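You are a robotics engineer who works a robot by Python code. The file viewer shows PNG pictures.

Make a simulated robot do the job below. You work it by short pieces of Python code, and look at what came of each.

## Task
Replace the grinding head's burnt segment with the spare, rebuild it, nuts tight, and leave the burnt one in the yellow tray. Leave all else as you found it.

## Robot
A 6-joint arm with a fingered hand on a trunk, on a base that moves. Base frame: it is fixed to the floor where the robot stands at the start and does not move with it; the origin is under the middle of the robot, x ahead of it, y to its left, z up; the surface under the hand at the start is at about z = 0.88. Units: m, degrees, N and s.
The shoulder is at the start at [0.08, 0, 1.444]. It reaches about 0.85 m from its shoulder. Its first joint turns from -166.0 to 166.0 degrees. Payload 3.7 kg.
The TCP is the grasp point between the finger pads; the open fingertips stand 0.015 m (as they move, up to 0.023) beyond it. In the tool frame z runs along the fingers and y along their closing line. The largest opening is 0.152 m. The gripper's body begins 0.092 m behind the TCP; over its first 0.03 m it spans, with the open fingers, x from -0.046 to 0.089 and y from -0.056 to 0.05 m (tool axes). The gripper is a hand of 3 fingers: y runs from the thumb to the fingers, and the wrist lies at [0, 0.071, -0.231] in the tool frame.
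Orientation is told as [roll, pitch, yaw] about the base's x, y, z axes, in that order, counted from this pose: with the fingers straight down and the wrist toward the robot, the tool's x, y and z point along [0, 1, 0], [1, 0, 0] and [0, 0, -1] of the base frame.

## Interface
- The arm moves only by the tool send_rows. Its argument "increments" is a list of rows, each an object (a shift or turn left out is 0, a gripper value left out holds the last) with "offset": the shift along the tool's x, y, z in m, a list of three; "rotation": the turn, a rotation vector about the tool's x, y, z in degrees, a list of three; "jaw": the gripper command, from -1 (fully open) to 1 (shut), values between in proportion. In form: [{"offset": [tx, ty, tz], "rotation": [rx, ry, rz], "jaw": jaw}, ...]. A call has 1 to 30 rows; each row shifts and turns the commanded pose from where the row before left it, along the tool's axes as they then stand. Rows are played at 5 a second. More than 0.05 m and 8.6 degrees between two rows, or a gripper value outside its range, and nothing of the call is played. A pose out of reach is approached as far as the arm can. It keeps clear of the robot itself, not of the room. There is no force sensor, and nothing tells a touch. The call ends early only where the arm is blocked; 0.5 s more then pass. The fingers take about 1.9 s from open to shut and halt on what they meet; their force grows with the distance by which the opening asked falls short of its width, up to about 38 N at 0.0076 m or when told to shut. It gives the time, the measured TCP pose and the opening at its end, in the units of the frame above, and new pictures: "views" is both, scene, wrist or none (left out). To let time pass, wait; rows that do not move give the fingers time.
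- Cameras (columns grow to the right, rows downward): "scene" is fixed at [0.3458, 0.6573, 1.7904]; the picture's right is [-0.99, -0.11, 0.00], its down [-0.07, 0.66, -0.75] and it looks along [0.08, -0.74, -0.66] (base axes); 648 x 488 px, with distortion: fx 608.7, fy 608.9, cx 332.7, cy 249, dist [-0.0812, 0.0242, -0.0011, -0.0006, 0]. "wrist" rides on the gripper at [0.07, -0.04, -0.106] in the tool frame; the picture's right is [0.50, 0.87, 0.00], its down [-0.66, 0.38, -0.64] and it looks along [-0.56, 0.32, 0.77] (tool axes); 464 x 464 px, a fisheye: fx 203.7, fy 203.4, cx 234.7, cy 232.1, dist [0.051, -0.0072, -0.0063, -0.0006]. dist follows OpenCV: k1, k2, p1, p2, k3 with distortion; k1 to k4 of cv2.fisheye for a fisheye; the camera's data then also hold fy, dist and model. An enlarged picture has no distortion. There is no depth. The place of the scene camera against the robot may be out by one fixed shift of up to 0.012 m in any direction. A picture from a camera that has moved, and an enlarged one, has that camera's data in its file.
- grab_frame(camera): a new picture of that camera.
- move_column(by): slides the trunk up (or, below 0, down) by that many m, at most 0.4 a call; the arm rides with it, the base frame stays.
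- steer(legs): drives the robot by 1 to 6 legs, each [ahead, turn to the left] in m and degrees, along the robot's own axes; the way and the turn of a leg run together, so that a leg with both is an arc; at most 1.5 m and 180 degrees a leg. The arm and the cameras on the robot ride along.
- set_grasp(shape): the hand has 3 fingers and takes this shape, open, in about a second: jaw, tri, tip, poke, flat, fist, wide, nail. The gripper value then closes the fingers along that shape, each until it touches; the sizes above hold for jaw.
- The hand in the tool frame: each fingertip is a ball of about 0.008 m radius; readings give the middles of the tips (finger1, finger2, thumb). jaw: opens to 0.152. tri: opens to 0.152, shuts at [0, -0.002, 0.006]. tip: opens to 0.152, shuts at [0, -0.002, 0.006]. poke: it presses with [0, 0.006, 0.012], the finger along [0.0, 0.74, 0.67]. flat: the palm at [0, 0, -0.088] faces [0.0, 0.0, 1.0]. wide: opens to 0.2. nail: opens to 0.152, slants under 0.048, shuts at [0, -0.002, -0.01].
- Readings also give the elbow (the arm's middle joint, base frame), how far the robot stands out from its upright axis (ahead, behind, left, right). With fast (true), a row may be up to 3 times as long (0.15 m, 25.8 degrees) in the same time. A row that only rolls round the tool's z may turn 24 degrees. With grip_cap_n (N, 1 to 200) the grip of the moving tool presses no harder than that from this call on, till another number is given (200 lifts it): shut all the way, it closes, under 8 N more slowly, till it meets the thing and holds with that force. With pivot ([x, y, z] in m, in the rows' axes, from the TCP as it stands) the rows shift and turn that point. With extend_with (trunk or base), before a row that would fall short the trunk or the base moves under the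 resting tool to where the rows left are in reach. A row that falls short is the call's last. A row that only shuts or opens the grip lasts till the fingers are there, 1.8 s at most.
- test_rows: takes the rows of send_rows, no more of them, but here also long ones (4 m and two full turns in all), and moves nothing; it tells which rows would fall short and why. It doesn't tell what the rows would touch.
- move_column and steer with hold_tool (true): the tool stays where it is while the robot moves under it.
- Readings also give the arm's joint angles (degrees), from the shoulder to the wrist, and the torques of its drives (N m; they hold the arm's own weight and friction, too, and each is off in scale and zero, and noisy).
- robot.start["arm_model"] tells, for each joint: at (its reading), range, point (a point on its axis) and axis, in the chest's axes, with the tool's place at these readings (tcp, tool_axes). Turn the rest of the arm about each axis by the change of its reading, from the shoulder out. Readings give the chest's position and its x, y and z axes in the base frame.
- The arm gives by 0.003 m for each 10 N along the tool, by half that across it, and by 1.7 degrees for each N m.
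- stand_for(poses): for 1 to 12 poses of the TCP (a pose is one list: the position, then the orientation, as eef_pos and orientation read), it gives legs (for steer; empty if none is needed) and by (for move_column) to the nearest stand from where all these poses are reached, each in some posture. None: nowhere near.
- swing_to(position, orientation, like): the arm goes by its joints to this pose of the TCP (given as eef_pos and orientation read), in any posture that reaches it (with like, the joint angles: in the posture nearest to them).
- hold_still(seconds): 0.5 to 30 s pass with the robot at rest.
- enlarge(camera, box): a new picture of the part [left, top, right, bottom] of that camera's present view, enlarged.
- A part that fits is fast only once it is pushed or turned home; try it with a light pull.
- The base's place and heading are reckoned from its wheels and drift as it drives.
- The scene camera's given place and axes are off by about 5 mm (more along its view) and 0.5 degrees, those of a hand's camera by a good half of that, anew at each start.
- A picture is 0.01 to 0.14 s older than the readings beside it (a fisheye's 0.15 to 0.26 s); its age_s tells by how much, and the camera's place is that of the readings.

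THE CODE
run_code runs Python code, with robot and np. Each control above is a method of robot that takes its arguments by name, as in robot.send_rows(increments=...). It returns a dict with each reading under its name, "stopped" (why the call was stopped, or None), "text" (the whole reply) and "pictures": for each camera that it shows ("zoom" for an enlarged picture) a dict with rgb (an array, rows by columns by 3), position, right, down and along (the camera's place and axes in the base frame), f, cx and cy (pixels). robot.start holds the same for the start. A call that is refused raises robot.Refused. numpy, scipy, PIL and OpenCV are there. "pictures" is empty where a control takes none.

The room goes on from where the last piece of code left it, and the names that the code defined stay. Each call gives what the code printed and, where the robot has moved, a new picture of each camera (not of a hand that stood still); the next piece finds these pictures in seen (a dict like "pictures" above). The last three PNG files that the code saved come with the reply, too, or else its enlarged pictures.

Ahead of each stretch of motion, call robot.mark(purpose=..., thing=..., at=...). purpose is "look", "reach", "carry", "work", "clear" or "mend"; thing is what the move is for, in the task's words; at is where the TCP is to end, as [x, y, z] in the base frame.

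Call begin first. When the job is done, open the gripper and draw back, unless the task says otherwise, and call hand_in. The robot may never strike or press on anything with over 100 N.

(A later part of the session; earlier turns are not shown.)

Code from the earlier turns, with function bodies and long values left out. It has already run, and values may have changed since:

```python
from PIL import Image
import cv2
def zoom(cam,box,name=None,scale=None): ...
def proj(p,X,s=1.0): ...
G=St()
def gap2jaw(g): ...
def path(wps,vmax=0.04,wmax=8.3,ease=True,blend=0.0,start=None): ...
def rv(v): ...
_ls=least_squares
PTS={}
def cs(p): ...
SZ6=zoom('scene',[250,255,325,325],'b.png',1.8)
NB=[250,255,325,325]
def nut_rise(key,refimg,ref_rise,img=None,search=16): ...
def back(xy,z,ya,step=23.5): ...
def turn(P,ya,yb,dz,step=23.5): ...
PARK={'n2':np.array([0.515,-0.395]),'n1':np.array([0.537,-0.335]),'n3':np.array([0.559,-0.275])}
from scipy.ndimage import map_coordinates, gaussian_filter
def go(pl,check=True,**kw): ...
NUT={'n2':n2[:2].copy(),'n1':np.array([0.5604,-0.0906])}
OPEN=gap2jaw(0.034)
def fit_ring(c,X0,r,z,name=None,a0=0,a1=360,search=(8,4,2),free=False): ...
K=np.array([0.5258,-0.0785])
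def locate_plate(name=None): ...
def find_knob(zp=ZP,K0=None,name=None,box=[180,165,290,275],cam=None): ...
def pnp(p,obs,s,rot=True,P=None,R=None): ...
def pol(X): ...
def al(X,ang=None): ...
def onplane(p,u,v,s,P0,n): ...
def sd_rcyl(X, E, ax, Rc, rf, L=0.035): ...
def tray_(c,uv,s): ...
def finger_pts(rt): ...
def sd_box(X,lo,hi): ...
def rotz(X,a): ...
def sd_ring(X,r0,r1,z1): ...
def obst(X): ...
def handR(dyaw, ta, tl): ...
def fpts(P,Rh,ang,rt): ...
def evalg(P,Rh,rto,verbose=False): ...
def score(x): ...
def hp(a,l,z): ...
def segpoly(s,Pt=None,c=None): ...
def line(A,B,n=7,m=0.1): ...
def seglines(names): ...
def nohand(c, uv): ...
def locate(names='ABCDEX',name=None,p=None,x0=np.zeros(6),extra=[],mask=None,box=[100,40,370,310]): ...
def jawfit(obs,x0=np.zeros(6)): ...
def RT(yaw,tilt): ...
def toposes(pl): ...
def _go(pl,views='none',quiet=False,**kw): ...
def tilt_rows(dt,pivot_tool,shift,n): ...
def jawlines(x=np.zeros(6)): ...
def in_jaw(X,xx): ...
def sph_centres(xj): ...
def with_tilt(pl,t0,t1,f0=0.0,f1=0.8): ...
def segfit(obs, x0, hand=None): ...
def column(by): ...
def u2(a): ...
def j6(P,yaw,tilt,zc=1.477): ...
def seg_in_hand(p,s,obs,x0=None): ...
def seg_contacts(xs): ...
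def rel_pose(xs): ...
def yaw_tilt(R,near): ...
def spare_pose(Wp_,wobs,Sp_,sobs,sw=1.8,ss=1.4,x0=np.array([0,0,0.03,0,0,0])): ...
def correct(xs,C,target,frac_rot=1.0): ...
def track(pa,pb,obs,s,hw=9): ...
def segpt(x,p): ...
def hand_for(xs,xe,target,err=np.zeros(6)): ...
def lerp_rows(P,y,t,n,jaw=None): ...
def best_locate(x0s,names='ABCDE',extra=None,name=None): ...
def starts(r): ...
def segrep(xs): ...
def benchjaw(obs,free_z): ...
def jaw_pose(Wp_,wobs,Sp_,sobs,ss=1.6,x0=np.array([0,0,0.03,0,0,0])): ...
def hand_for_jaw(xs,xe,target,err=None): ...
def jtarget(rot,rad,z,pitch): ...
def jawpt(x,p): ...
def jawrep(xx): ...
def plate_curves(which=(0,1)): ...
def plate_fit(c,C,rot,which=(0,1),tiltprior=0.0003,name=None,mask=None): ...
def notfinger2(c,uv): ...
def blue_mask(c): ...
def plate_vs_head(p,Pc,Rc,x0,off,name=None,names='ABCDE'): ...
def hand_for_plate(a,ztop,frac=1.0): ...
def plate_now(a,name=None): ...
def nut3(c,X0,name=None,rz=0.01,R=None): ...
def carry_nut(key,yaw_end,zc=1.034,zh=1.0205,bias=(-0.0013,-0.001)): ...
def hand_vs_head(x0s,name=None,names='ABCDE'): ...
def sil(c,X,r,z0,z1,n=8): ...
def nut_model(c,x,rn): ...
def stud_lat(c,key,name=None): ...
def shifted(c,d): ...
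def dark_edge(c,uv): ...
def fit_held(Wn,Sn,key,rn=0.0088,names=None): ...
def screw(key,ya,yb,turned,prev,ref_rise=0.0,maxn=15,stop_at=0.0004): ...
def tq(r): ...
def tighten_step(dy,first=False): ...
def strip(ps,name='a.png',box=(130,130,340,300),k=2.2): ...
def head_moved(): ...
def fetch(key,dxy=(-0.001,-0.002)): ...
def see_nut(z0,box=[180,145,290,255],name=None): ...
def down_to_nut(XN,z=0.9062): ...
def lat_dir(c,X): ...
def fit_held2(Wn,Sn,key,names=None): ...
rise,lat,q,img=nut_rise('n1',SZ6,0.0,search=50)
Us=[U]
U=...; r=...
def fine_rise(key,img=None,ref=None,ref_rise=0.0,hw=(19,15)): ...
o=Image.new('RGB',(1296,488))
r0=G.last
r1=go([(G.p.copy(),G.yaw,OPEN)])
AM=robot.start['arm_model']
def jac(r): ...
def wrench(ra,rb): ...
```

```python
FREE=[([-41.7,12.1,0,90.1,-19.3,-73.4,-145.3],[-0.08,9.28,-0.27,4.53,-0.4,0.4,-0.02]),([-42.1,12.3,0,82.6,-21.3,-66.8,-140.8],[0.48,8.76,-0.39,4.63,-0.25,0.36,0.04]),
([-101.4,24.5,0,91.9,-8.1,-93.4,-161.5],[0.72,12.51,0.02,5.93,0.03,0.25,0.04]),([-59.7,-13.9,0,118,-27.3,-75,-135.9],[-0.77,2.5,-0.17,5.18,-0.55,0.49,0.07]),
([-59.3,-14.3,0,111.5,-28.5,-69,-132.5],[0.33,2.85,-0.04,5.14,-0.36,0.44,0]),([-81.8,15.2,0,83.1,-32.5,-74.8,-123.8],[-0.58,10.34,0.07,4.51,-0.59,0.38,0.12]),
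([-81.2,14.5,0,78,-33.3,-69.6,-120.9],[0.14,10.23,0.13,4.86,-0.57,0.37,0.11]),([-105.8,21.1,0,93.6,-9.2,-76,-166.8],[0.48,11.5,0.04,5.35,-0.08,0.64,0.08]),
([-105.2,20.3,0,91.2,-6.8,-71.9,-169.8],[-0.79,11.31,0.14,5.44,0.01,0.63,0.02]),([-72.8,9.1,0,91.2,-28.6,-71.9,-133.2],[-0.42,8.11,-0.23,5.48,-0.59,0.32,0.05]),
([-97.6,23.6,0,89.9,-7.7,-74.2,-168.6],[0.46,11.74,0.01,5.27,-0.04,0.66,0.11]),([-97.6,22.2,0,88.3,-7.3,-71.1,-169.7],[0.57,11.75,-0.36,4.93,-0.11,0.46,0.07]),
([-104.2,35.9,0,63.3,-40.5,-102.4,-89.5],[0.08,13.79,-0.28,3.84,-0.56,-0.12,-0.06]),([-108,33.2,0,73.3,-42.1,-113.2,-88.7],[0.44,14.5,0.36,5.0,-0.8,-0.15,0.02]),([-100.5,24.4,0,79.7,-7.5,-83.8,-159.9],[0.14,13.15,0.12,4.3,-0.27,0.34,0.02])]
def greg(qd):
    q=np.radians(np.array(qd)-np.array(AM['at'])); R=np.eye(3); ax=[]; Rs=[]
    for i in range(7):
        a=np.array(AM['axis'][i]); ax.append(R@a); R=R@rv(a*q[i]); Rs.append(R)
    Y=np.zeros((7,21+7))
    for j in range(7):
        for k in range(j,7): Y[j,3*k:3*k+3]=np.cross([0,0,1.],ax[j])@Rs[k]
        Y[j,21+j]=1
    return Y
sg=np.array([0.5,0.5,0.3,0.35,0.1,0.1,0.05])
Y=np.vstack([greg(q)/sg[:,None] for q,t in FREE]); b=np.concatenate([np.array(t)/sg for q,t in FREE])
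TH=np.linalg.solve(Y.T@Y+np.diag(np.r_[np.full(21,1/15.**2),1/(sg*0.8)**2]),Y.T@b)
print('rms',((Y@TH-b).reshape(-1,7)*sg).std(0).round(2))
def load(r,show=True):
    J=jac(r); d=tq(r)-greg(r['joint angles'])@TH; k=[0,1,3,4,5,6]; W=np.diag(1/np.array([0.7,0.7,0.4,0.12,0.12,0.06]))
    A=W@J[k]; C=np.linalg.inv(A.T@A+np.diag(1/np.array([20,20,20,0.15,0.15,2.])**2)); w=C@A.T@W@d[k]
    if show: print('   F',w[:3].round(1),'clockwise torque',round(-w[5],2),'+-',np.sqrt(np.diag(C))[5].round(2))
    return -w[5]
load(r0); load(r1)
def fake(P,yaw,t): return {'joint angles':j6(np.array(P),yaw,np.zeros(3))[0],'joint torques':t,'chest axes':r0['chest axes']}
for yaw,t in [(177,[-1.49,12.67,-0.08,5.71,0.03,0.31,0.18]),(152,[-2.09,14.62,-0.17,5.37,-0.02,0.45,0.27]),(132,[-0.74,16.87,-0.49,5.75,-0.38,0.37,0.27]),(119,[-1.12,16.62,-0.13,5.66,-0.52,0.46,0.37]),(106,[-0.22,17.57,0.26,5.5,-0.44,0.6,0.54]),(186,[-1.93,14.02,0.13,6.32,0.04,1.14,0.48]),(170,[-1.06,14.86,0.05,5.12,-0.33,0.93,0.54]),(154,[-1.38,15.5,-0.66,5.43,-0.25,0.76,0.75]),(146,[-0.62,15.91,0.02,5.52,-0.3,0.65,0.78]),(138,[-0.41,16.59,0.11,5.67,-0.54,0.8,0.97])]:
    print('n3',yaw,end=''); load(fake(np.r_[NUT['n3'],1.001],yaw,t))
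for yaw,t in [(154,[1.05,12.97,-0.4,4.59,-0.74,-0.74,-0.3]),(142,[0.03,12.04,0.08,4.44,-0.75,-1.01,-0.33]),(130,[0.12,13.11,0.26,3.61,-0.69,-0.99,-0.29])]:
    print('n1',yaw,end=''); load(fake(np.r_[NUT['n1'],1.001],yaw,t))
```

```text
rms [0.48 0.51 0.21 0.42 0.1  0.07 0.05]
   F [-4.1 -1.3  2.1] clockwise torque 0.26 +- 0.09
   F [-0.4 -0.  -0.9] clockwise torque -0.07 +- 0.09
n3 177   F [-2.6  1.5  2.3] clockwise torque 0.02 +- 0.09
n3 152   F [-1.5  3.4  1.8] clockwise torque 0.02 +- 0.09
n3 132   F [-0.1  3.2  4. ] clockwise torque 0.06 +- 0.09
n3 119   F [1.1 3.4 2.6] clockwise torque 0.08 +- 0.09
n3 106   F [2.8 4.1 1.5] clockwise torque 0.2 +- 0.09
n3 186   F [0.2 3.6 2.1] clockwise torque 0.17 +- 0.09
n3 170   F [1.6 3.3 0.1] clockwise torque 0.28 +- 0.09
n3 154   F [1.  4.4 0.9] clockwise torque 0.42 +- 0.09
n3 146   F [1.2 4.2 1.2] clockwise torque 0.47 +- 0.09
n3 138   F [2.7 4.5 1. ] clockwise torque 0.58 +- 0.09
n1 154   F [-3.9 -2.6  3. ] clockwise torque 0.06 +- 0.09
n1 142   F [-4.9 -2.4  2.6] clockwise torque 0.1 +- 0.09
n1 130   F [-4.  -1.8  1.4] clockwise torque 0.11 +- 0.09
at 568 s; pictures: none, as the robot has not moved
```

```python
robot.mark(purpose='work',thing='thumb nut',at=[float(NUT['n1'][0]),float(NUT['n1'][1]),1.002])
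r=go(back(NUT['n1'],1.0016,190)[1:],quiet=True); load(r)
def tighten(key,ymin,goal=0.8,first=25,step=12):
    r,U=tighten_step(first,True); Us=[U]; T=load(r); Ts=[T]
    while T<goal and G.yaw-step>=ymin and r['finger_gap']>0.02 and not r['stopped']:
        r,U=tighten_step(step); Us.append(U); T=load(r); Ts.append(T)
        if head_moved()>0.6: print('HEAD MOVED'); break
        if len(Ts)>=3 and T>0.4 and T<Ts[-3]+0.05: print('no more rise'); break
    strip(Us[-6:]); return Ts
Ts=tighten('n1',100)
```

```text
F [-1.5  0.2 -1.3] clockwise torque 0.04 +- 0.09
570.3 cmd yaw 165.0 lag -0.1 tq [-1.69 15.56 -0.36  6.75 -0.12  1.13  0.37] gap 0.0269 stopped None tips [[0.0126, 0.0066, 0.0047], [-0.0186, 0.0101, 0.0054], [-0.0005, -0.0197, 0.0044]]
   F [0.6 3.5 3.9] clockwise torque -0.01 +- 0.09
OFF AIM time_s: 570.9
eef_pos: [0.5543, -0.0936, 0.9959]
orientation: [0.4, -0.1, 153.4]
finger_gap: 0.0264
shape: jaw
fingertips: [[0.0078, 0.0045, 0.0029], [-0.0178, 0.0108, 0.0052], [-0.0001, -0.0199, 0.0035]]
joint angles: [-103.4, 26.9, 0.0, 78.8, -34.8, -85.7, -121.6]
joint torques: [-1.22, 20.43, -0.
cmd [ 0.562  -0.0899  0.9983] [  0.0001  -0.064  153.0439] was [ 0.5614 -0.0902  1.0013] 153.0
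570.9 cmd yaw 153.0 lag 0.4 tq [-1.22 20.43 -0.01  7.94 -0.32  2.89  1.42] gap 0.0264 stopped None tips [[0.0078, 0.0045, 0.0029], [-0.0178, 0.0108, 0.0052], [-0.0001, -0.0199, 0.0035]]
   F [9.1 8.5 2.9] clockwise torque 0.38 +- 0.09
OFF AIM time_s: 571.6
eef_pos: [0.5533, -0.0931, 0.9958]
orientation: [0.8, -0.2, 141.5]
finger_gap: 0.0264
shape: jaw
fingertips: [[0.0078, 0.0045, 0.0029], [-0.0178, 0.0108, 0.0052], [-0.0001, -0.0199, 0.0035]]
joint angles: [-104.2, 29.7, 0.0, 73.9, -38.4, -91.7, -110.8]
joint torques: [0.68, 21.01, -0.3
cmd [ 0.5617 -0.0899  0.9982] [  0.0044  -0.0086 141.0533] was [ 0.562  -0.0899  0.9982] 141.04394990150996
571.6 cmd yaw 141.1 lag 0.4 tq [ 0.68 21.01 -0.33  8.46 -1.5   3.04  1.5 ] gap 0.0264 stopped None tips [[0.0078, 0.0045, 0.0029], [-0.0178, 0.0108, 0.0052], [-0.0001, -0.0199, 0.0035]]
   F [12.4  5.5  3.4] clockwise torque 0.41 +- 0.09
OFF AIM time_s: 572.3
eef_pos: [0.5514, -0.0914, 0.9956]
orientation: [0.7, -0.2, 130.0]
finger_gap: 0.0268
shape: jaw
fingertips: [[0.0078, 0.0045, 0.0029], [-0.0178, 0.0108, 0.0052], [-0.0001, -0.0199, 0.0035]]
joint angles: [-104.5, 32.3, 0.0, 69.3, -40.1, -97.4, -100.4]
joint torques: [3.48, 21.56, 0.35
cmd [ 0.5617 -0.0899  0.9981] [ -0.0093   0.0066 129.0422] was [ 0.5617 -0.0899  0.9981] 129.05328396160382
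572.3 cmd yaw 129.0 lag 1.0 tq [ 3.48 21.56  0.35  7.79 -2.63  2.61  1.56] gap 0.0268 stopped None tips [[0.0078, 0.0045, 0.0029], [-0.0178, 0.0108, 0.0052], [-0.0001, -0.0199, 0.0035]]
   F [14.3  1.1  3.6] clockwise torque 0.56 +- 0.09
OFF AIM time_s: 573.0
eef_pos: [0.5523, -0.0898, 0.9968]
orientation: [0.9, 0.0, 118.4]
finger_gap: 0.0268
shape: jaw
fingertips: [[0.0078, 0.0045, 0.0029], [-0.0181, 0.0098, 0.005], [-0.0001, -0.0199, 0.0035]]
joint angles: [-104.6, 35.8, 0.0, 62.9, -40.4, -102.9, -89.8]
joint torques: [4.9, 22.29, -0.05, 
cmd [ 0.5616 -0.0901  0.998 ] [  0.0046  -0.0115 117.0426] was [ 0.5617 -0.0899  0.998 ] 117.04221209927275
573.0 cmd yaw 117.0 lag 1.4 tq [ 4.9  22.29 -0.05  8.07 -3.01  2.41  1.9 ] gap 0.0268 stopped None tips [[0.0078, 0.0045, 0.0029], [-0.0181, 0.0098, 0.005], [-0.0001, -0.0199, 0.0035]]
   F [15.4 -0.   4.2] clockwise torque 0.77 +- 0.09
OFF AIM time_s: 573.7
eef_pos: [0.5523, -0.0879, 0.9964]
orientation: [0.6, 0.1, 106.5]
finger_gap: 0.0273
shape: jaw
fingertips: [[0.0078, 0.0045, 0.0029], [-0.0181, 0.0102, 0.0042], [0.0001, -0.0208, 0.0036]]
joint angles: [-104.4, 38.8, 0.0, 57.3, -39.2, -108.1, -78.6]
joint torques: [5.9, 20.68, -0.33, 
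cmd [ 0.5618 -0.0903  0.998 ] [ -0.0105   0.0014 105.0559] was [ 0.5616 -0.0901  0.9979] 105.04255689379512
573.7 cmd yaw 105.1 lag 1.4 tq [ 5.9  20.68 -0.33  7.01 -3.48  1.74  1.86] gap 0.0273 stopped None tips [[0.0078, 0.0045, 0.0029], [-0.0181, 0.0102, 0.0042], [0.0001, -0.0208, 0.0036]]
   F [14.6 -3.5  3. ] clockwise torque 0.78 +- 0.09
at 574 s; pictures: scene, wrist, a.png
```

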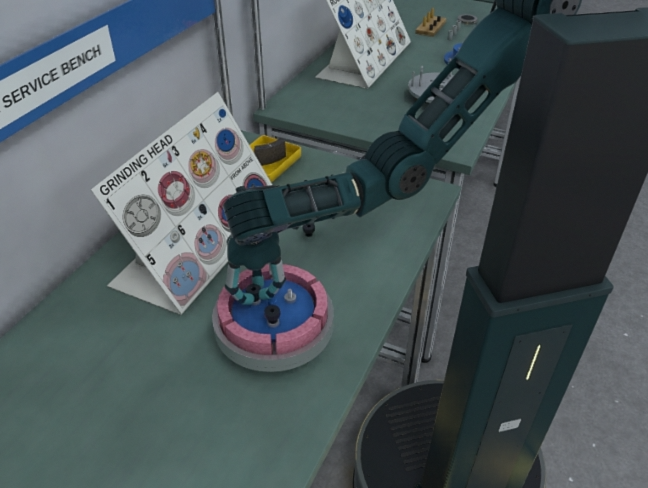

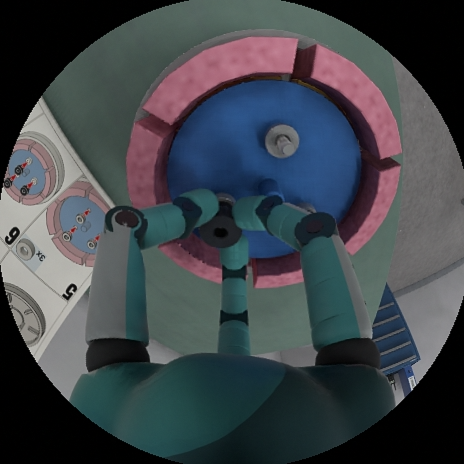

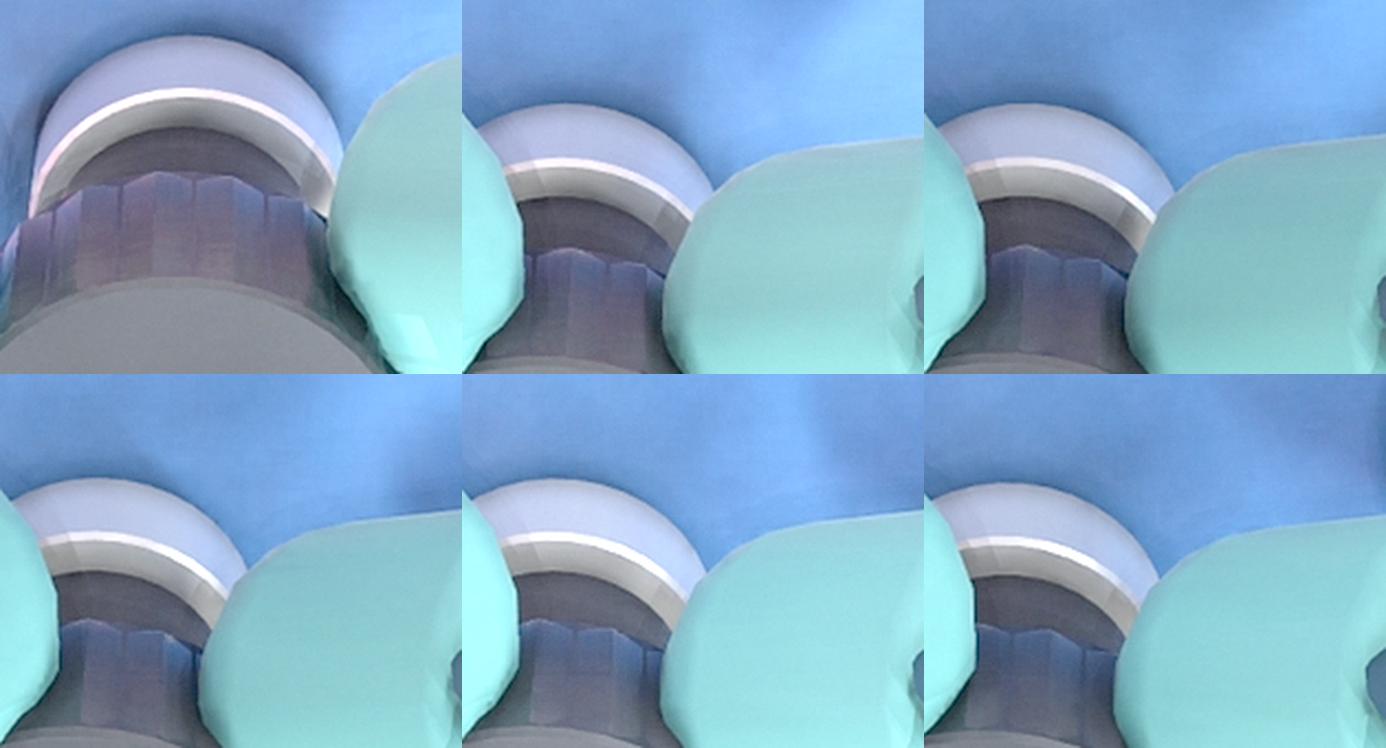

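```python
print(G.p,G.yaw,G.tilt)
p0=G.p.copy(); y0=G.yaw
robot.mark(purpose='clear',thing='thumb nut',at=[float(p0[0]),float(p0[1]),1.027])
r=go([(p0+[-0.003,0,0.001],y0+1,gap2jaw(0.036))],check=False)
for k in ('n1','n3'): print(k,fine_rise(k)[:3])
print('head',head_moved()); Sn=zoom('scene',NB,'a.png',1.4); Wn=zoom('wrist',[150,130,320,300],'b.png',1.6)
```

```text
[ 0.5618 -0.0903  0.998 ] 105.05591730583205 [0. 0. 0.]
t 574.4 pos [0.5573, -0.0896, 1.0] ori [0.1, 0.3, 106.2] gap 0.03 stopped None
  tips [[0.0134, 0.007, 0.0058], [-0.0208, 0.012, 0.0062], [-0.0007, -0.0229, 0.0043]] q [-104.4, 38.8, 0.0, 58.2, -39.7, -108.4, -78.8] tq [2.06, 15.24, -0.1, 4.06, -1.3, 0.14, 0.25] chest [0.101, -0.248, 1.4766]
  err mm [-1.4552  0.6836  1.0256]
n1 (np.float64(-0.378), np.float64(0.23), np.float32(0.986))
n3 (np.float64(-0.26), np.float64(0.32), np.float32(0.98))
head 0.0
at 574 s; pictures: scene, wrist, a.png, b.png
```

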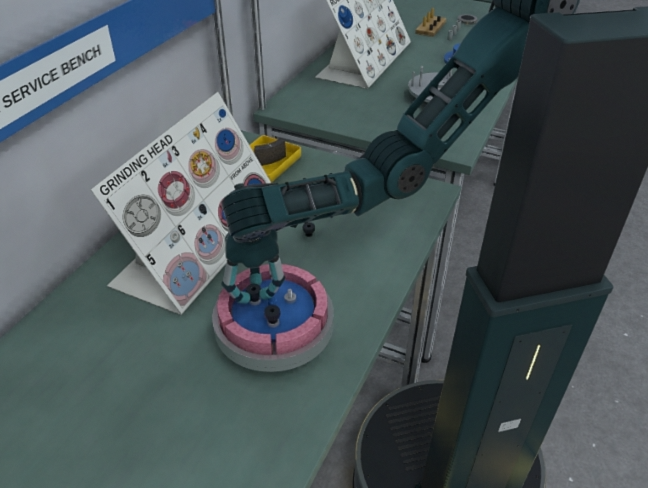

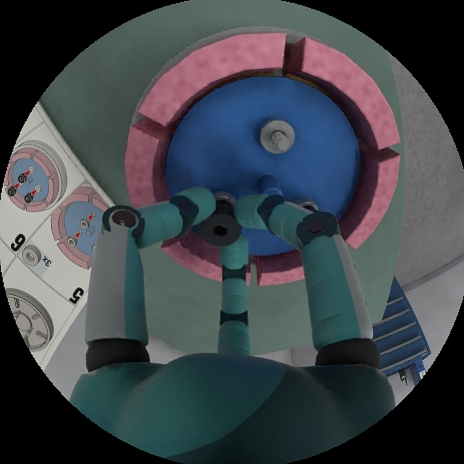

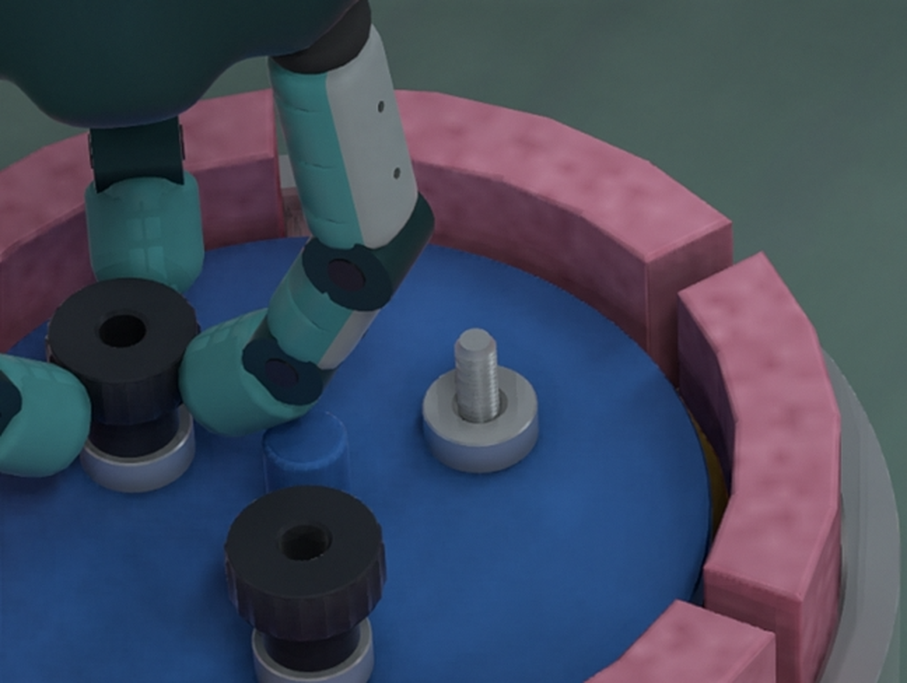

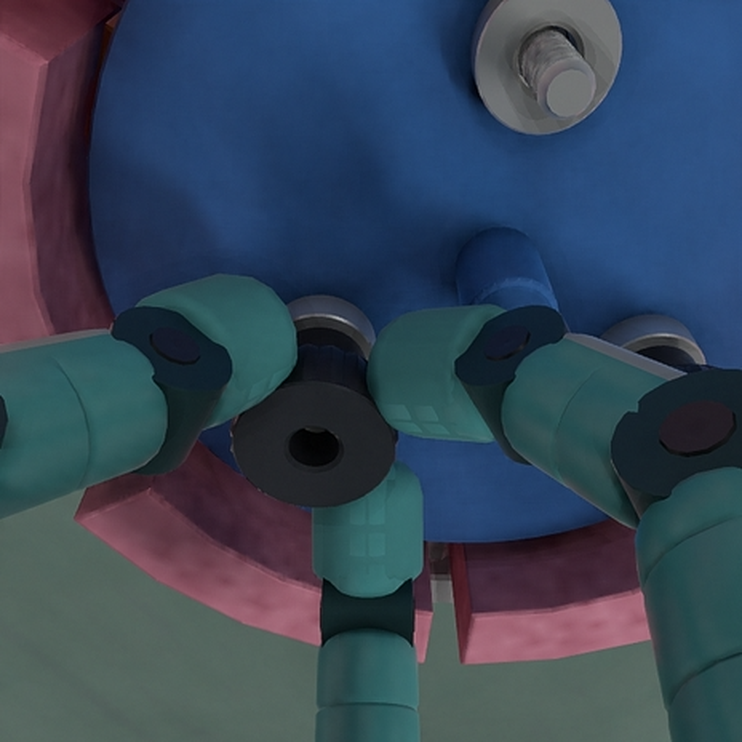

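```python
c=NUT['n1']
r=go([(np.r_[c,1.002],107,gap2jaw(0.036)),(np.r_[c,1.008],109,gap2jaw(0.036)),(np.r_[c,1.016],112,OPEN)]); load(r)
for k in ('n1','n3'): print(k,fine_rise(k)[:3])
Sn=zoom('scene',NB,'a.png',1.2)
```

```text
t 576.2 pos [0.56, -0.0888, 1.017] ori [0.1, 0.0, 111.9] gap 0.0341 stopped None
  tips [[0.0212, 0.0113, 0.0068], [-0.0208, 0.012, 0.0062], [-0.0003, -0.0251, 0.0061]] q [-104.3, 38.0, 0.0, 63.5, -40.9, -108.2, -86.3] tq [-0.24, 14.18, -0.04, 4.84, -0.5, -0.11, -0.01] chest [0.1007, -0.2478, 1.4765]
  err mm [-1.4  1.4  1. ]
   F [-0.6  0.6  0.5] clockwise torque -0.06 +- 0.09
n1 (np.float64(-0.162), np.float64(0.11), np.float32(0.984))
n3 (np.float64(-0.138), np.float64(0.14), np.float32(0.984))
at 576 s; pictures: scene, wrist, a.png
```

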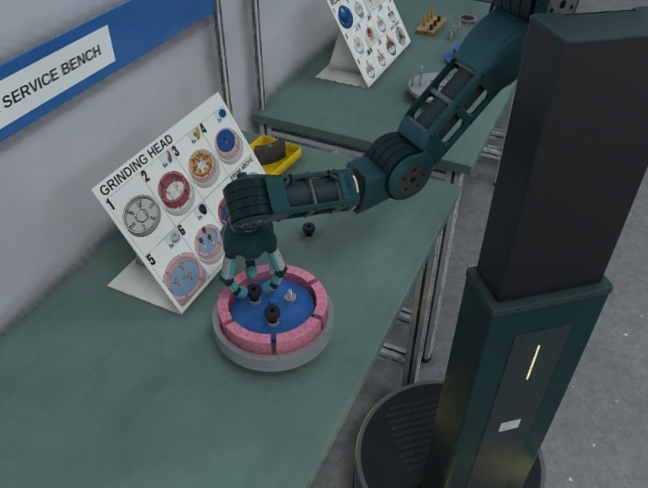

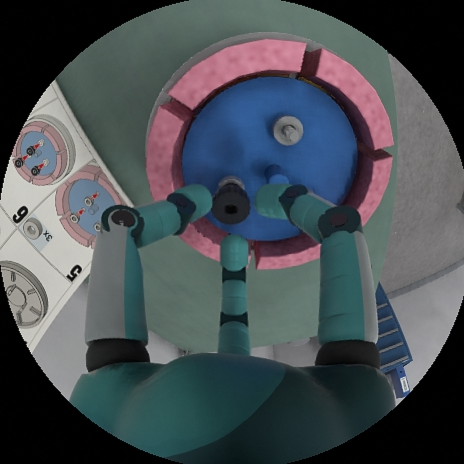

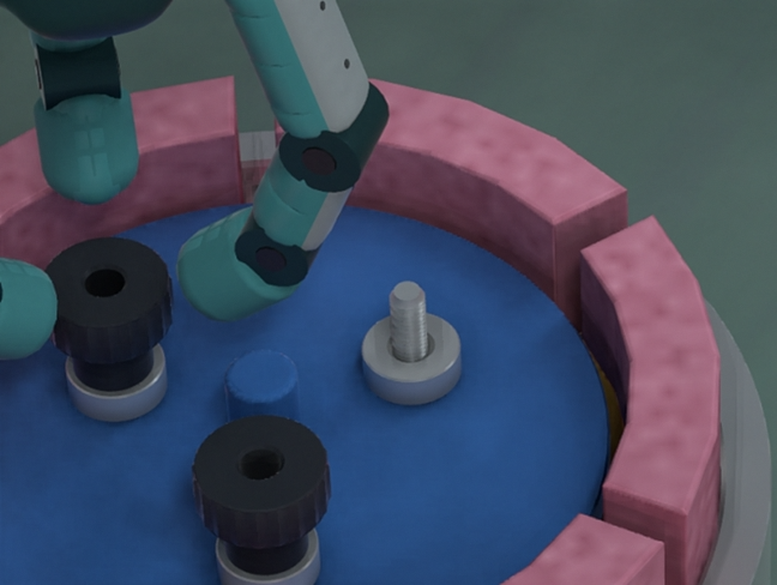

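```python
def fine_shift(ref,ps,u,v,hw=(14,14)):
    A=cv2.GaussianBlur(ref['rgb'].astype(np.float32).mean(2),(0,0),1.0); B=cv2.GaussianBlur(np.mean([p['rgb'] for p in ps],0).astype(np.float32).mean(2),(0,0),1.0)
    uu,vv=np.meshgrid(np.arange(-hw[0],hw[0]+1)+u,np.arange(-hw[1],hw[1]+1)+v); a=map_coordinates(A,[vv,uu],order=3).ravel(); a=(a-a.mean())/a.std()
    G_=np.c_[np.ones(a.size),(uu-u).ravel(),(vv-v).ravel()]
    def f(d):
        b=map_coordinates(B,[vv+d[1],uu+d[0]],order=3).ravel(); M=np.c_[b,G_]; return M@np.linalg.lstsq(M,a,rcond=None)[0]-a
    r=_ls(f,[0,0]); return r.x.round(2),round(1-0.5*np.mean(r.fun**2),3)
ps=[zoom('scene',NB) for _ in range(4)]
c=cs(ps[0])
for nm,(u,v),hw in [('n1 hole',proj(c,PTS['n1'])[0],(19,15)),('n3 hole',proj(c,PTS['n3'])[0],(19,15)),('n3 back edge',(218,352),(30,9)),('n1 front edge',(92,298),(30,9)),('n1 spacer',(95,345),(25,9)),('knob',(218,300),(25,9)),('seg corner',(484,434),(14,14)),('seg corner2',(550,456),(10,12))]:
    print(nm,fine_shift(SZ6,ps,u,v,hw),[fine_shift(SZ6,[p],u,v,hw)[0][1] for p in ps])
print((proj(c,PTS['n1']+[0,0,0.001])-proj(c,PTS['n1'])))
```

```text
n1 hole (array([-0.  ,  0.09]), np.float64(0.981)) [np.float64(0.18), np.float64(0.21), np.float64(0.15), np.float64(0.12)]
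n3 hole (array([0.04, 0.04]), np.float64(0.985)) [np.float64(0.01), np.float64(0.0), np.float64(0.12), np.float64(0.02)]
n3 back edge (array([0., 0.]), np.float64(0.962)) [np.float64(0.0), np.float64(0.0), np.float64(0.0), np.float64(0.0)]
n1 front edge (array([0., 0.]), np.float64(0.957)) [np.float64(0.0), np.float64(0.0), np.float64(0.0), np.float64(0.0)]
n1 spacer (array([0., 0.]), np.float64(0.982)) [np.float64(0.0), np.float64(0.0), np.float64(0.0), np.float64(0.0)]
knob (array([0., 0.]), np.float64(0.832)) [np.float64(0.0), np.float64(0.0), np.float64(0.0), np.float64(0.0)]
seg corner (array([0., 0.]), np.float64(0.999)) [np.float64(0.0), np.float64(0.0), np.float64(0.0), np.float64(0.0)]
seg corner2 (array([0., 0.]), np.float64(0.996)) [np.float64(0.0), np.float64(0.0), np.float64(0.0), np.float64(0.0)]
[[-0.2955 -2.7061]]
at 576 s; pictures: 1238_zoom.png, 1239_zoom.png, 1240_zoom.png
```

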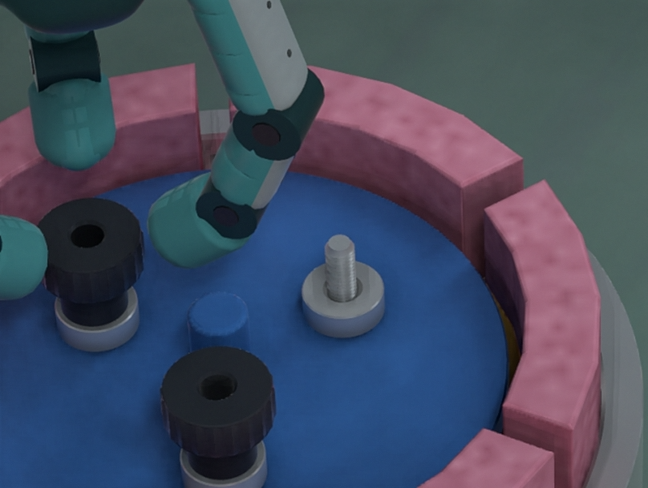

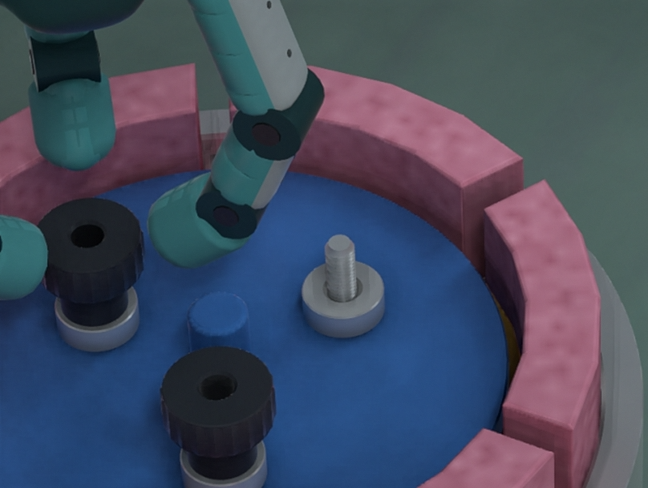

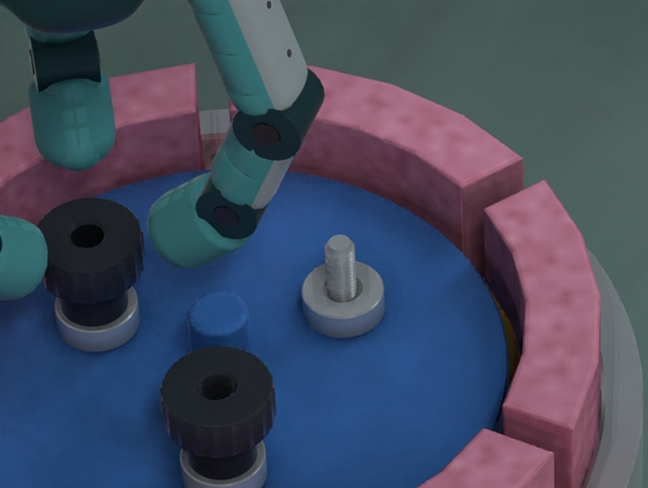

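```python
def fine_shift(ref,ps,u,v,hw=(14,14),d0=(0.1,0.1)):
    A=cv2.GaussianBlur(ref['rgb'].astype(np.float64).mean(2),(0,0),1.0); B=cv2.GaussianBlur(np.mean([p['rgb'] for p in ps],0).astype(np.float64).mean(2),(0,0),1.0)
    from scipy.ndimage import spline_filter
    Bf=spline_filter(B,3)
    uu,vv=np.meshgrid(np.arange(-hw[0],hw[0]+1)+u,np.arange(-hw[1],hw[1]+1)+v); a=map_coordinates(A,[vv,uu],order=3).ravel(); a=(a-a.mean())/a.std()
    G_=np.c_[np.ones(a.size),(uu-u).ravel(),(vv-v).ravel()]
    def f(d):
        b=map_coordinates(Bf,[vv+d[1],uu+d[0]],order=3,prefilter=False).ravel(); M=np.c_[b,G_]; return M@np.linalg.lstsq(M,a,rcond=None)[0]-a
    from scipy.optimize import least_squares
    r=least_squares(f,np.array(d0,float),diff_step=None,jac='3-point'); return r.x.round(2),round(float(1-0.5*np.mean(r.fun**2)),3)
for nm,(u,v),hw in [('n1 hole',proj(c,PTS['n1'])[0],(19,15)),('n3 hole',proj(c,PTS['n3'])[0],(19,15)),('n3 back edge',(218,352),(30,9)),('n1 front edge',(92,298),(30,9)),('n1 spacer',(95,345),(25,9)),('knob',(218,300),(25,9)),('seg corner',(484,434),(14,14)),('seg corner2',(550,456),(10,12))]:
    print(nm,fine_shift(SZ6,ps,u,v,hw),[float(fine_shift(SZ6,[p],u,v,hw)[0][1]) for p in ps])
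def fine_rise(key,ps=None,ref_rise=0.0):
    ps=[zoom('scene',NB) for _ in range(3)] if ps is None else ps
    c=cs(ps[0]); X=PTS[key]+[0,0,ref_rise]; u,v=proj(c,X)[0]; k=(proj(c,X+[0,0,0.001])-proj(c,X))[0]
    d,q=fine_shift(SZ6,ps,u,v,(19,15)); return round(float(1000*ref_rise+d[1]/k[1]),3),q
print(fine_rise('n1',ps),fine_rise('n3',ps))
```

```text
n1 hole (array([0.19, 0.42]), 0.984) [0.44, 0.42, 0.41, 0.43]
n3 hole (array([-0.02,  0.29]), 0.986) [0.28, 0.29, 0.3, 0.28]
n3 back edge (array([0.01, 0.27]), 0.963) [0.27, 0.26, 0.29, 0.25]
n1 front edge (array([-0.72,  0.43]), 0.971) [0.43, 0.42, 0.44, 0.44]
n1 spacer (array([ 0.62, -1.11]), 0.999) [-1.1, -1.12, -1.1, -1.13]
knob (array([ 3.4 , -1.86]), 0.861) [-1.96, -1.83, -1.96, -1.78]
seg corner (array([0.28, 0.14]), 0.999) [0.14, 0.14, 0.14, 0.14]
seg corner2 (array([-0.21,  0.11]), 0.997) [0.1, 0.12, 0.11, 0.11]
(-0.155, 0.984) (-0.107, 0.986)
at 576 s; pictures: none, as the robot has not moved
```

```python
ON=['n3','n1']
p0=G.p.copy(); y0=G.yaw
PN=np.r_[PARK['n2'][:2]+[0.001,-0.001],0.928]; d=(PN-p0)[:2]; d=np.r_[d/np.linalg.norm(d),0]; out=np.linalg.norm(PN[:2]-K[:2])-0.111-0.035
pl=path([(np.r_[(p0+d*0.004)[:2],1.026],y0+4,OPEN),(np.r_[(p0+d*0.03)[:2],1.029],y0+11,OPEN),(np.r_[(PN-d*out)[:2],1.020],135,OPEN),(PN-d*0.008+[0,0,0.028],140,OPEN),(PN,140,OPEN)],blend=0.6,vmax=0.038)
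print(np.array([np.r_[q[0],q[1]] for q in pl]))
robot.mark(purpose='reach',thing='thumb nut',at=[float(v) for v in PN])
r=go(pl)
XN=see_nut(0.906,name='a.png')
print(fine_rise('n1'),fine_rise('n3'))
```

```text
[[  0.5605  -0.0965   1.0235 115.7764]
 [  0.5566  -0.1224   1.0279 122.5606]
 [  0.5517  -0.1554   1.026  127.0141]
 [  0.5467  -0.1895   1.0231 130.8606]
 [  0.5416  -0.2233   1.0188 134.2797]
 [  0.5368  -0.2556   1.0084 135.909 ]
 [  0.5321  -0.2875   0.9958 136.8929]
 [  0.5274  -0.3193   0.9832 137.8768]
 [  0.5227  -0.3512   0.9706 138.8608]
 [  0.5183  -0.3805   0.9557 139.7335]
 [  0.5164  -0.3932   0.938  140.    ]
 [  0.516   -0.396    0.928  140.    ]]
t 579.6 pos [0.5174, -0.3963, 0.9299] ori [0.1, 0.0, 139.9] gap 0.0341 stopped None
  tips [[0.0214, 0.0132, 0.0055], [-0.0208, 0.012, 0.0062], [-0.0003, -0.0251, 0.0061]] q [-62.8, 6.1, 0.0, 95.6, -23.2, -69.0, -143.0] tq [0.61, 8.23, -0.42, 5.02, -0.31, 0.35, -0.05] chest [0.1007, -0.2468, 1.4779]
  err mm [ 1.4 -0.3  1.9]
nut top [ 0.5118 -0.3943  0.9034] rel [ -4.2   1.7 -24.6] (0.39054464350845425, 83, 93)
(-0.144, 0.989) (-0.085, 0.987)
at 580 s; pictures: scene, wrist, a.png
```

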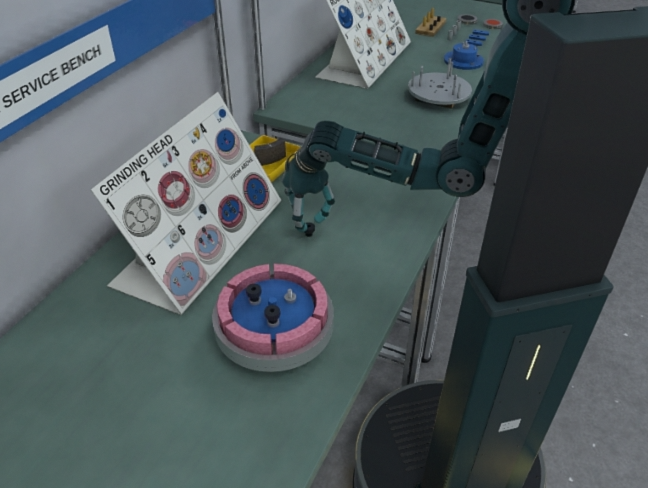

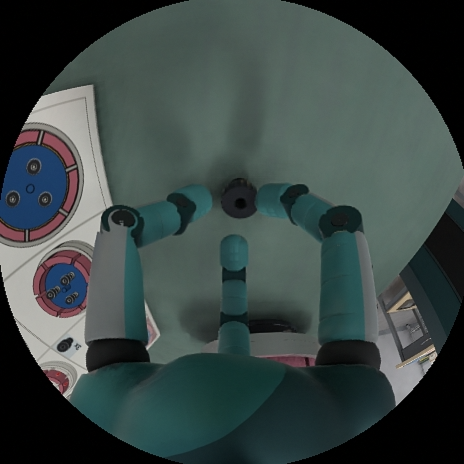

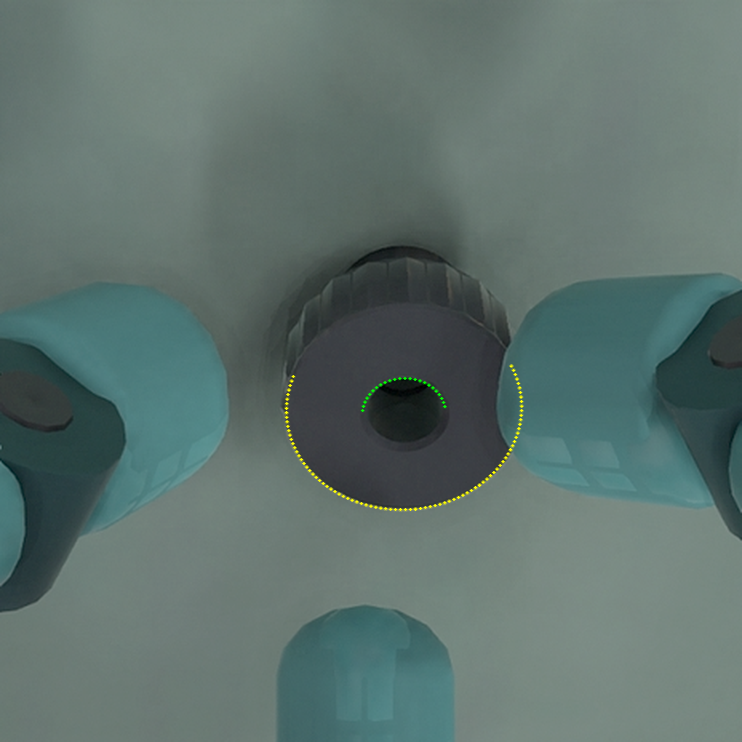

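```python
XN=down_to_nut(XN+[0.0004,-0.0004,0],z=0.9018)
```

```text
t 581.1 pos [0.5132, -0.3934, 0.9021] ori [0.1, 0.0, 139.9] gap 0.0341 stopped None
  tips [[0.0214, 0.0132, 0.0055], [-0.0208, 0.012, 0.0062], [-0.0003, -0.0251, 0.0061]] q [-63.1, 5.1, 0.0, 90.9, -24.4, -63.8, -140.1] tq [0.12, 8.41, -0.79, 4.72, -0.5, 0.51, 0.14] chest [0.1008, -0.2469, 1.4779]
  err mm [0.7697 0.9458 0.3   ]
nut top [ 0.5132 -0.3955  0.905 ] rel [ 0.8 -1.2  3.2] (0.41923881326419865, 69, 90)
at 581 s; pictures: scene, wrist, a.png
```

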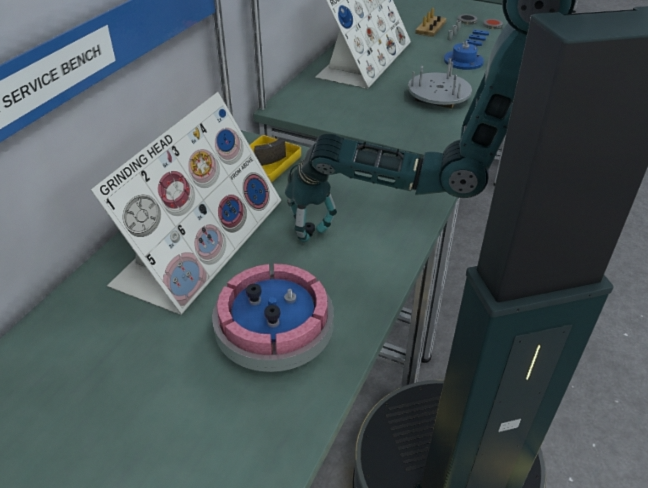

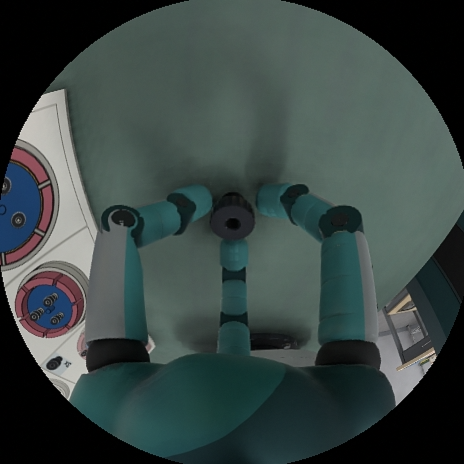

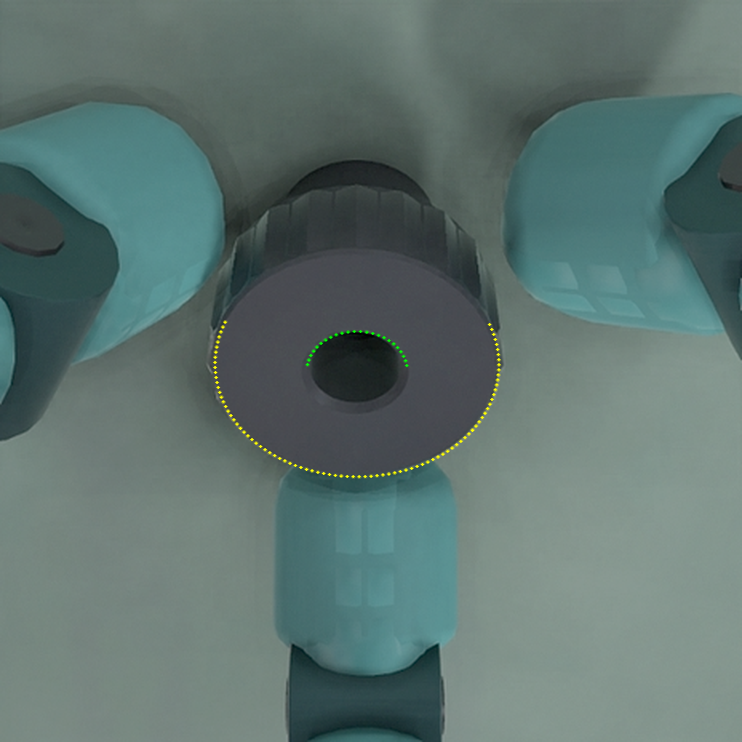

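```python
r=go([(G.p.copy(),140,1.0)],grip_cap_n=20)
XN=see_nut(G.p[2]+0.003,[180,170,290,280])
if r['finger_gap']>0.021 and 0.0<XN[2]-G.p[2]<0.006:
    robot.mark(purpose='carry',thing='thumb nut',at=[float(NUT['n2'][0]),float(NUT['n2'][1]),1.003])
    r=go(carry_nut('n2',201,bias=(0.0,0.0),zc=1.031,zh=1.0165))
    xj=hand_vs_head(starts(r))
    Wn=zoom('wrist',[190,160,280,250]); Sn=zoom('scene',[263,263,318,308])
    xn,B=fit_held(Wn,Sn,'n2'); off,zs,X0=fit_held2(Wn,Sn,'n2',['a.png','b.png'])
```

```text
t 582.1 pos [0.5133, -0.3935, 0.902] ori [0.1, 0.0, 139.9] gap 0.0224 stopped None
  tips [[0.0183, 0.0103, 0.005], [-0.0151, 0.0096, 0.0048], [-0.0002, -0.0177, 0.0068]] q [-63.1, 5.1, 0.0, 90.8, -24.4, -63.8, -140.1] tq [0.28, 7.66, -0.45, 5.2, -0.35, 0.53, 0.11] chest [0.101, -0.2469, 1.4779]
  err mm [0.8697 0.8458 0.2   ]
nut top [ 0.5117 -0.3946  0.9054] rel [-0.7 -0.2  3.6] (0.5266215199638803, 56, 81)
t 585.6 pos [0.498, -0.1058, 1.0161] ori [-0.2, -0.2, -158.9] gap 0.0224 stopped None
  tips [[0.0172, 0.0099, 0.0059], [-0.0145, 0.0072, 0.0045], [0.0002, -0.0178, 0.0044]] q [-99.9, 12.8, 0.0, 105.9, -7.0, -79.4, -170.1] tq [0.08, 9.28, 0.06, 5.5, -0.06, 0.7, -0.01] chest [0.1011, -0.2469, 1.4779]
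  err mm [ 0.0097 -1.5562 -0.4   ]
true-cmd mm [-1.58 -2.2   0.53] deg [ 0.1   0.26 -0.11] fit 0.23 215 215 TCP [ 0.4964 -0.1064  1.017 ]
top [ 0.4963 -0.1082  1.0224] tilt [ 0.6 -0.5] (0.5593264149669865, 144, 216)  top-stud mm [-1.67 -3.91]  bottom-stud mm [-1.44 -3.64] gap 3.9 top-TCP [-0.1 -1.7  5.3]
 cam 0 stud lat 0.1 (16, 28) nut-stud lat 3.88 (66, 87) T [ 0.4964 -0.1081  1.0224]
 cam 1 stud lat -0.13 (28, 28) nut-stud lat -0.63 (58, 85) T [ 0.498  -0.1078  1.0226]
top-stud mm [ 0.64 -5.76] top z by each [1.0261 1.0204] wrist alone [-1.62 -3.89] 1.0224
at 586 s; pictures: scene, wrist, a.png, b.png
```

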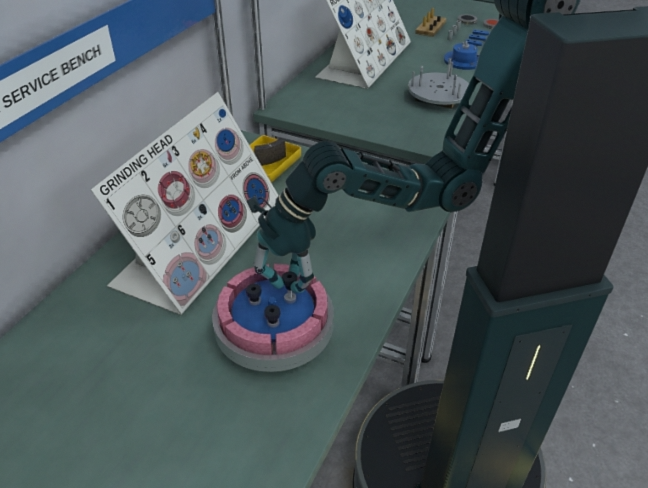

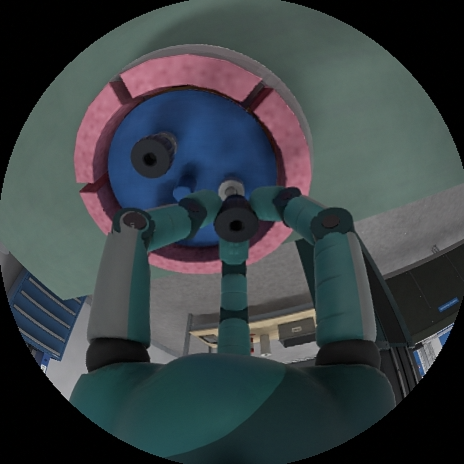

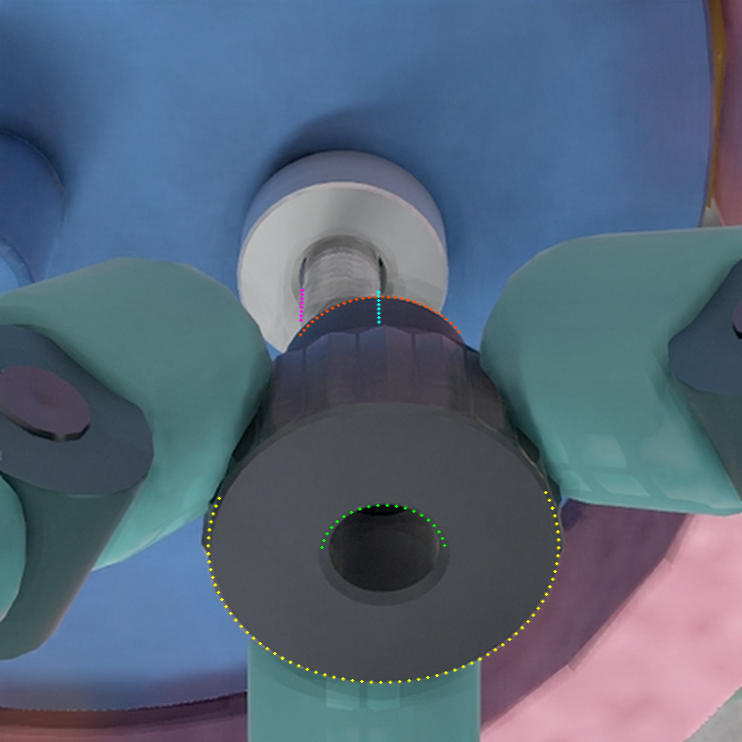

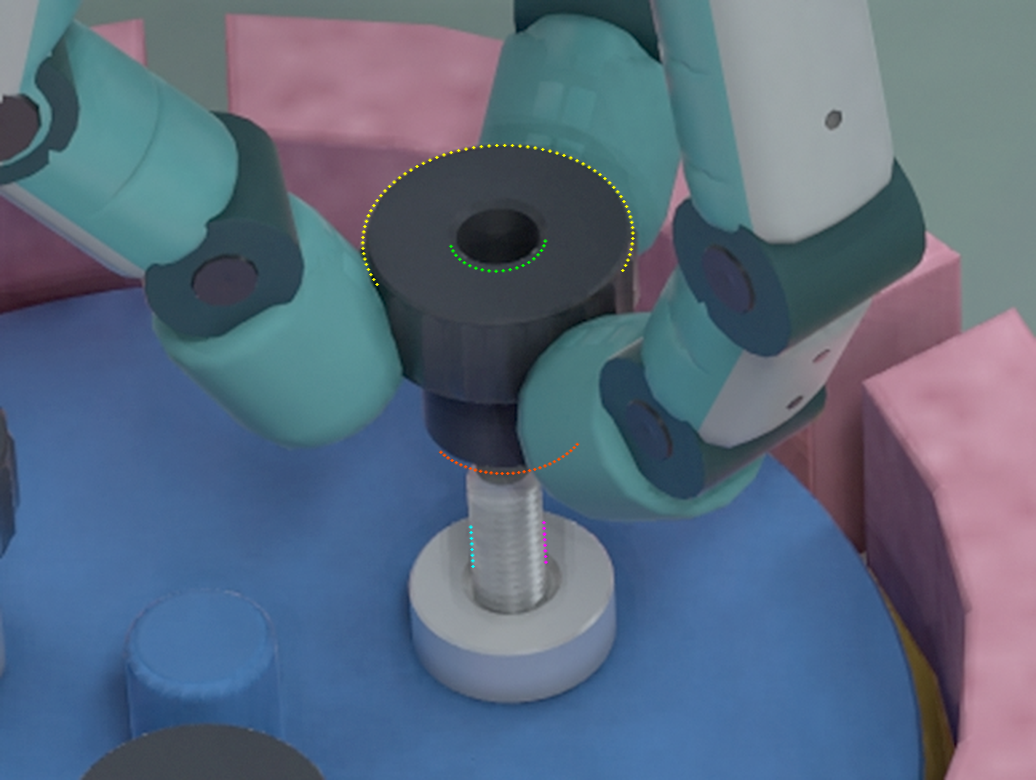

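```python
P=G.p+[0.0007,0.0035,-0.0008]
r=go([(G.p+(P-G.p)*f,G.yaw,None) for f in (0.6,1.0)])
xj=hand_vs_head([xj]+starts(r)[:2])
Wn=zoom('wrist',[190,160,280,250]); Sn=zoom('scene',[263,263,318,308])
xn,B=fit_held(Wn,Sn,'n2'); off,zs,X0=fit_held2(Wn,Sn,'n2',['a.png','b.png'])
```

```text
t 586.5 pos [0.4984, -0.1032, 1.0145] ori [-0.2, -0.2, -159.0] gap 0.0224 stopped None
  tips [[0.0172, 0.0099, 0.0059], [-0.0145, 0.0092, 0.0047], [0.0002, -0.0178, 0.0044]] q [-100.3, 13.2, 0.0, 105.0, -7.3, -78.9, -169.6] tq [-0.23, 10.0, 0.06, 5.21, -0.1, 0.61, 0.05] chest [0.101, -0.2467, 1.4779]
  err mm [-0.2903 -2.4562 -1.2   ]
true-cmd mm [-0.15 -1.19 -1.42] deg [ 0.33  0.27 -0.06] fit 0.24 211 213 TCP [ 0.4985 -0.1019  1.0143]
top [ 0.5002 -0.1049  1.0212] tilt [2.4 2.2] (0.44043777263583944, 166, 227)  top-stud mm [ 2.16 -0.65]  bottom-stud mm [1.16 0.43] gap 2.7 top-TCP [ 1.6 -3.   6.9]
 cam 0 stud lat 0.19 (16, 28) nut-stud lat -1.1 (71, 89) T [ 0.4985 -0.1035  1.0196]
 cam 1 stud lat -0.09 (23, 27) nut-stud lat 1.89 (57, 80) T [ 0.4996 -0.1033  1.0221]
top-stud mm [ 1.98 -0.16] top z by each [1.0217 1.021 ] wrist alone [0.55 0.72] 1.0196
at 586 s; pictures: scene, wrist, a.png, b.png
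```

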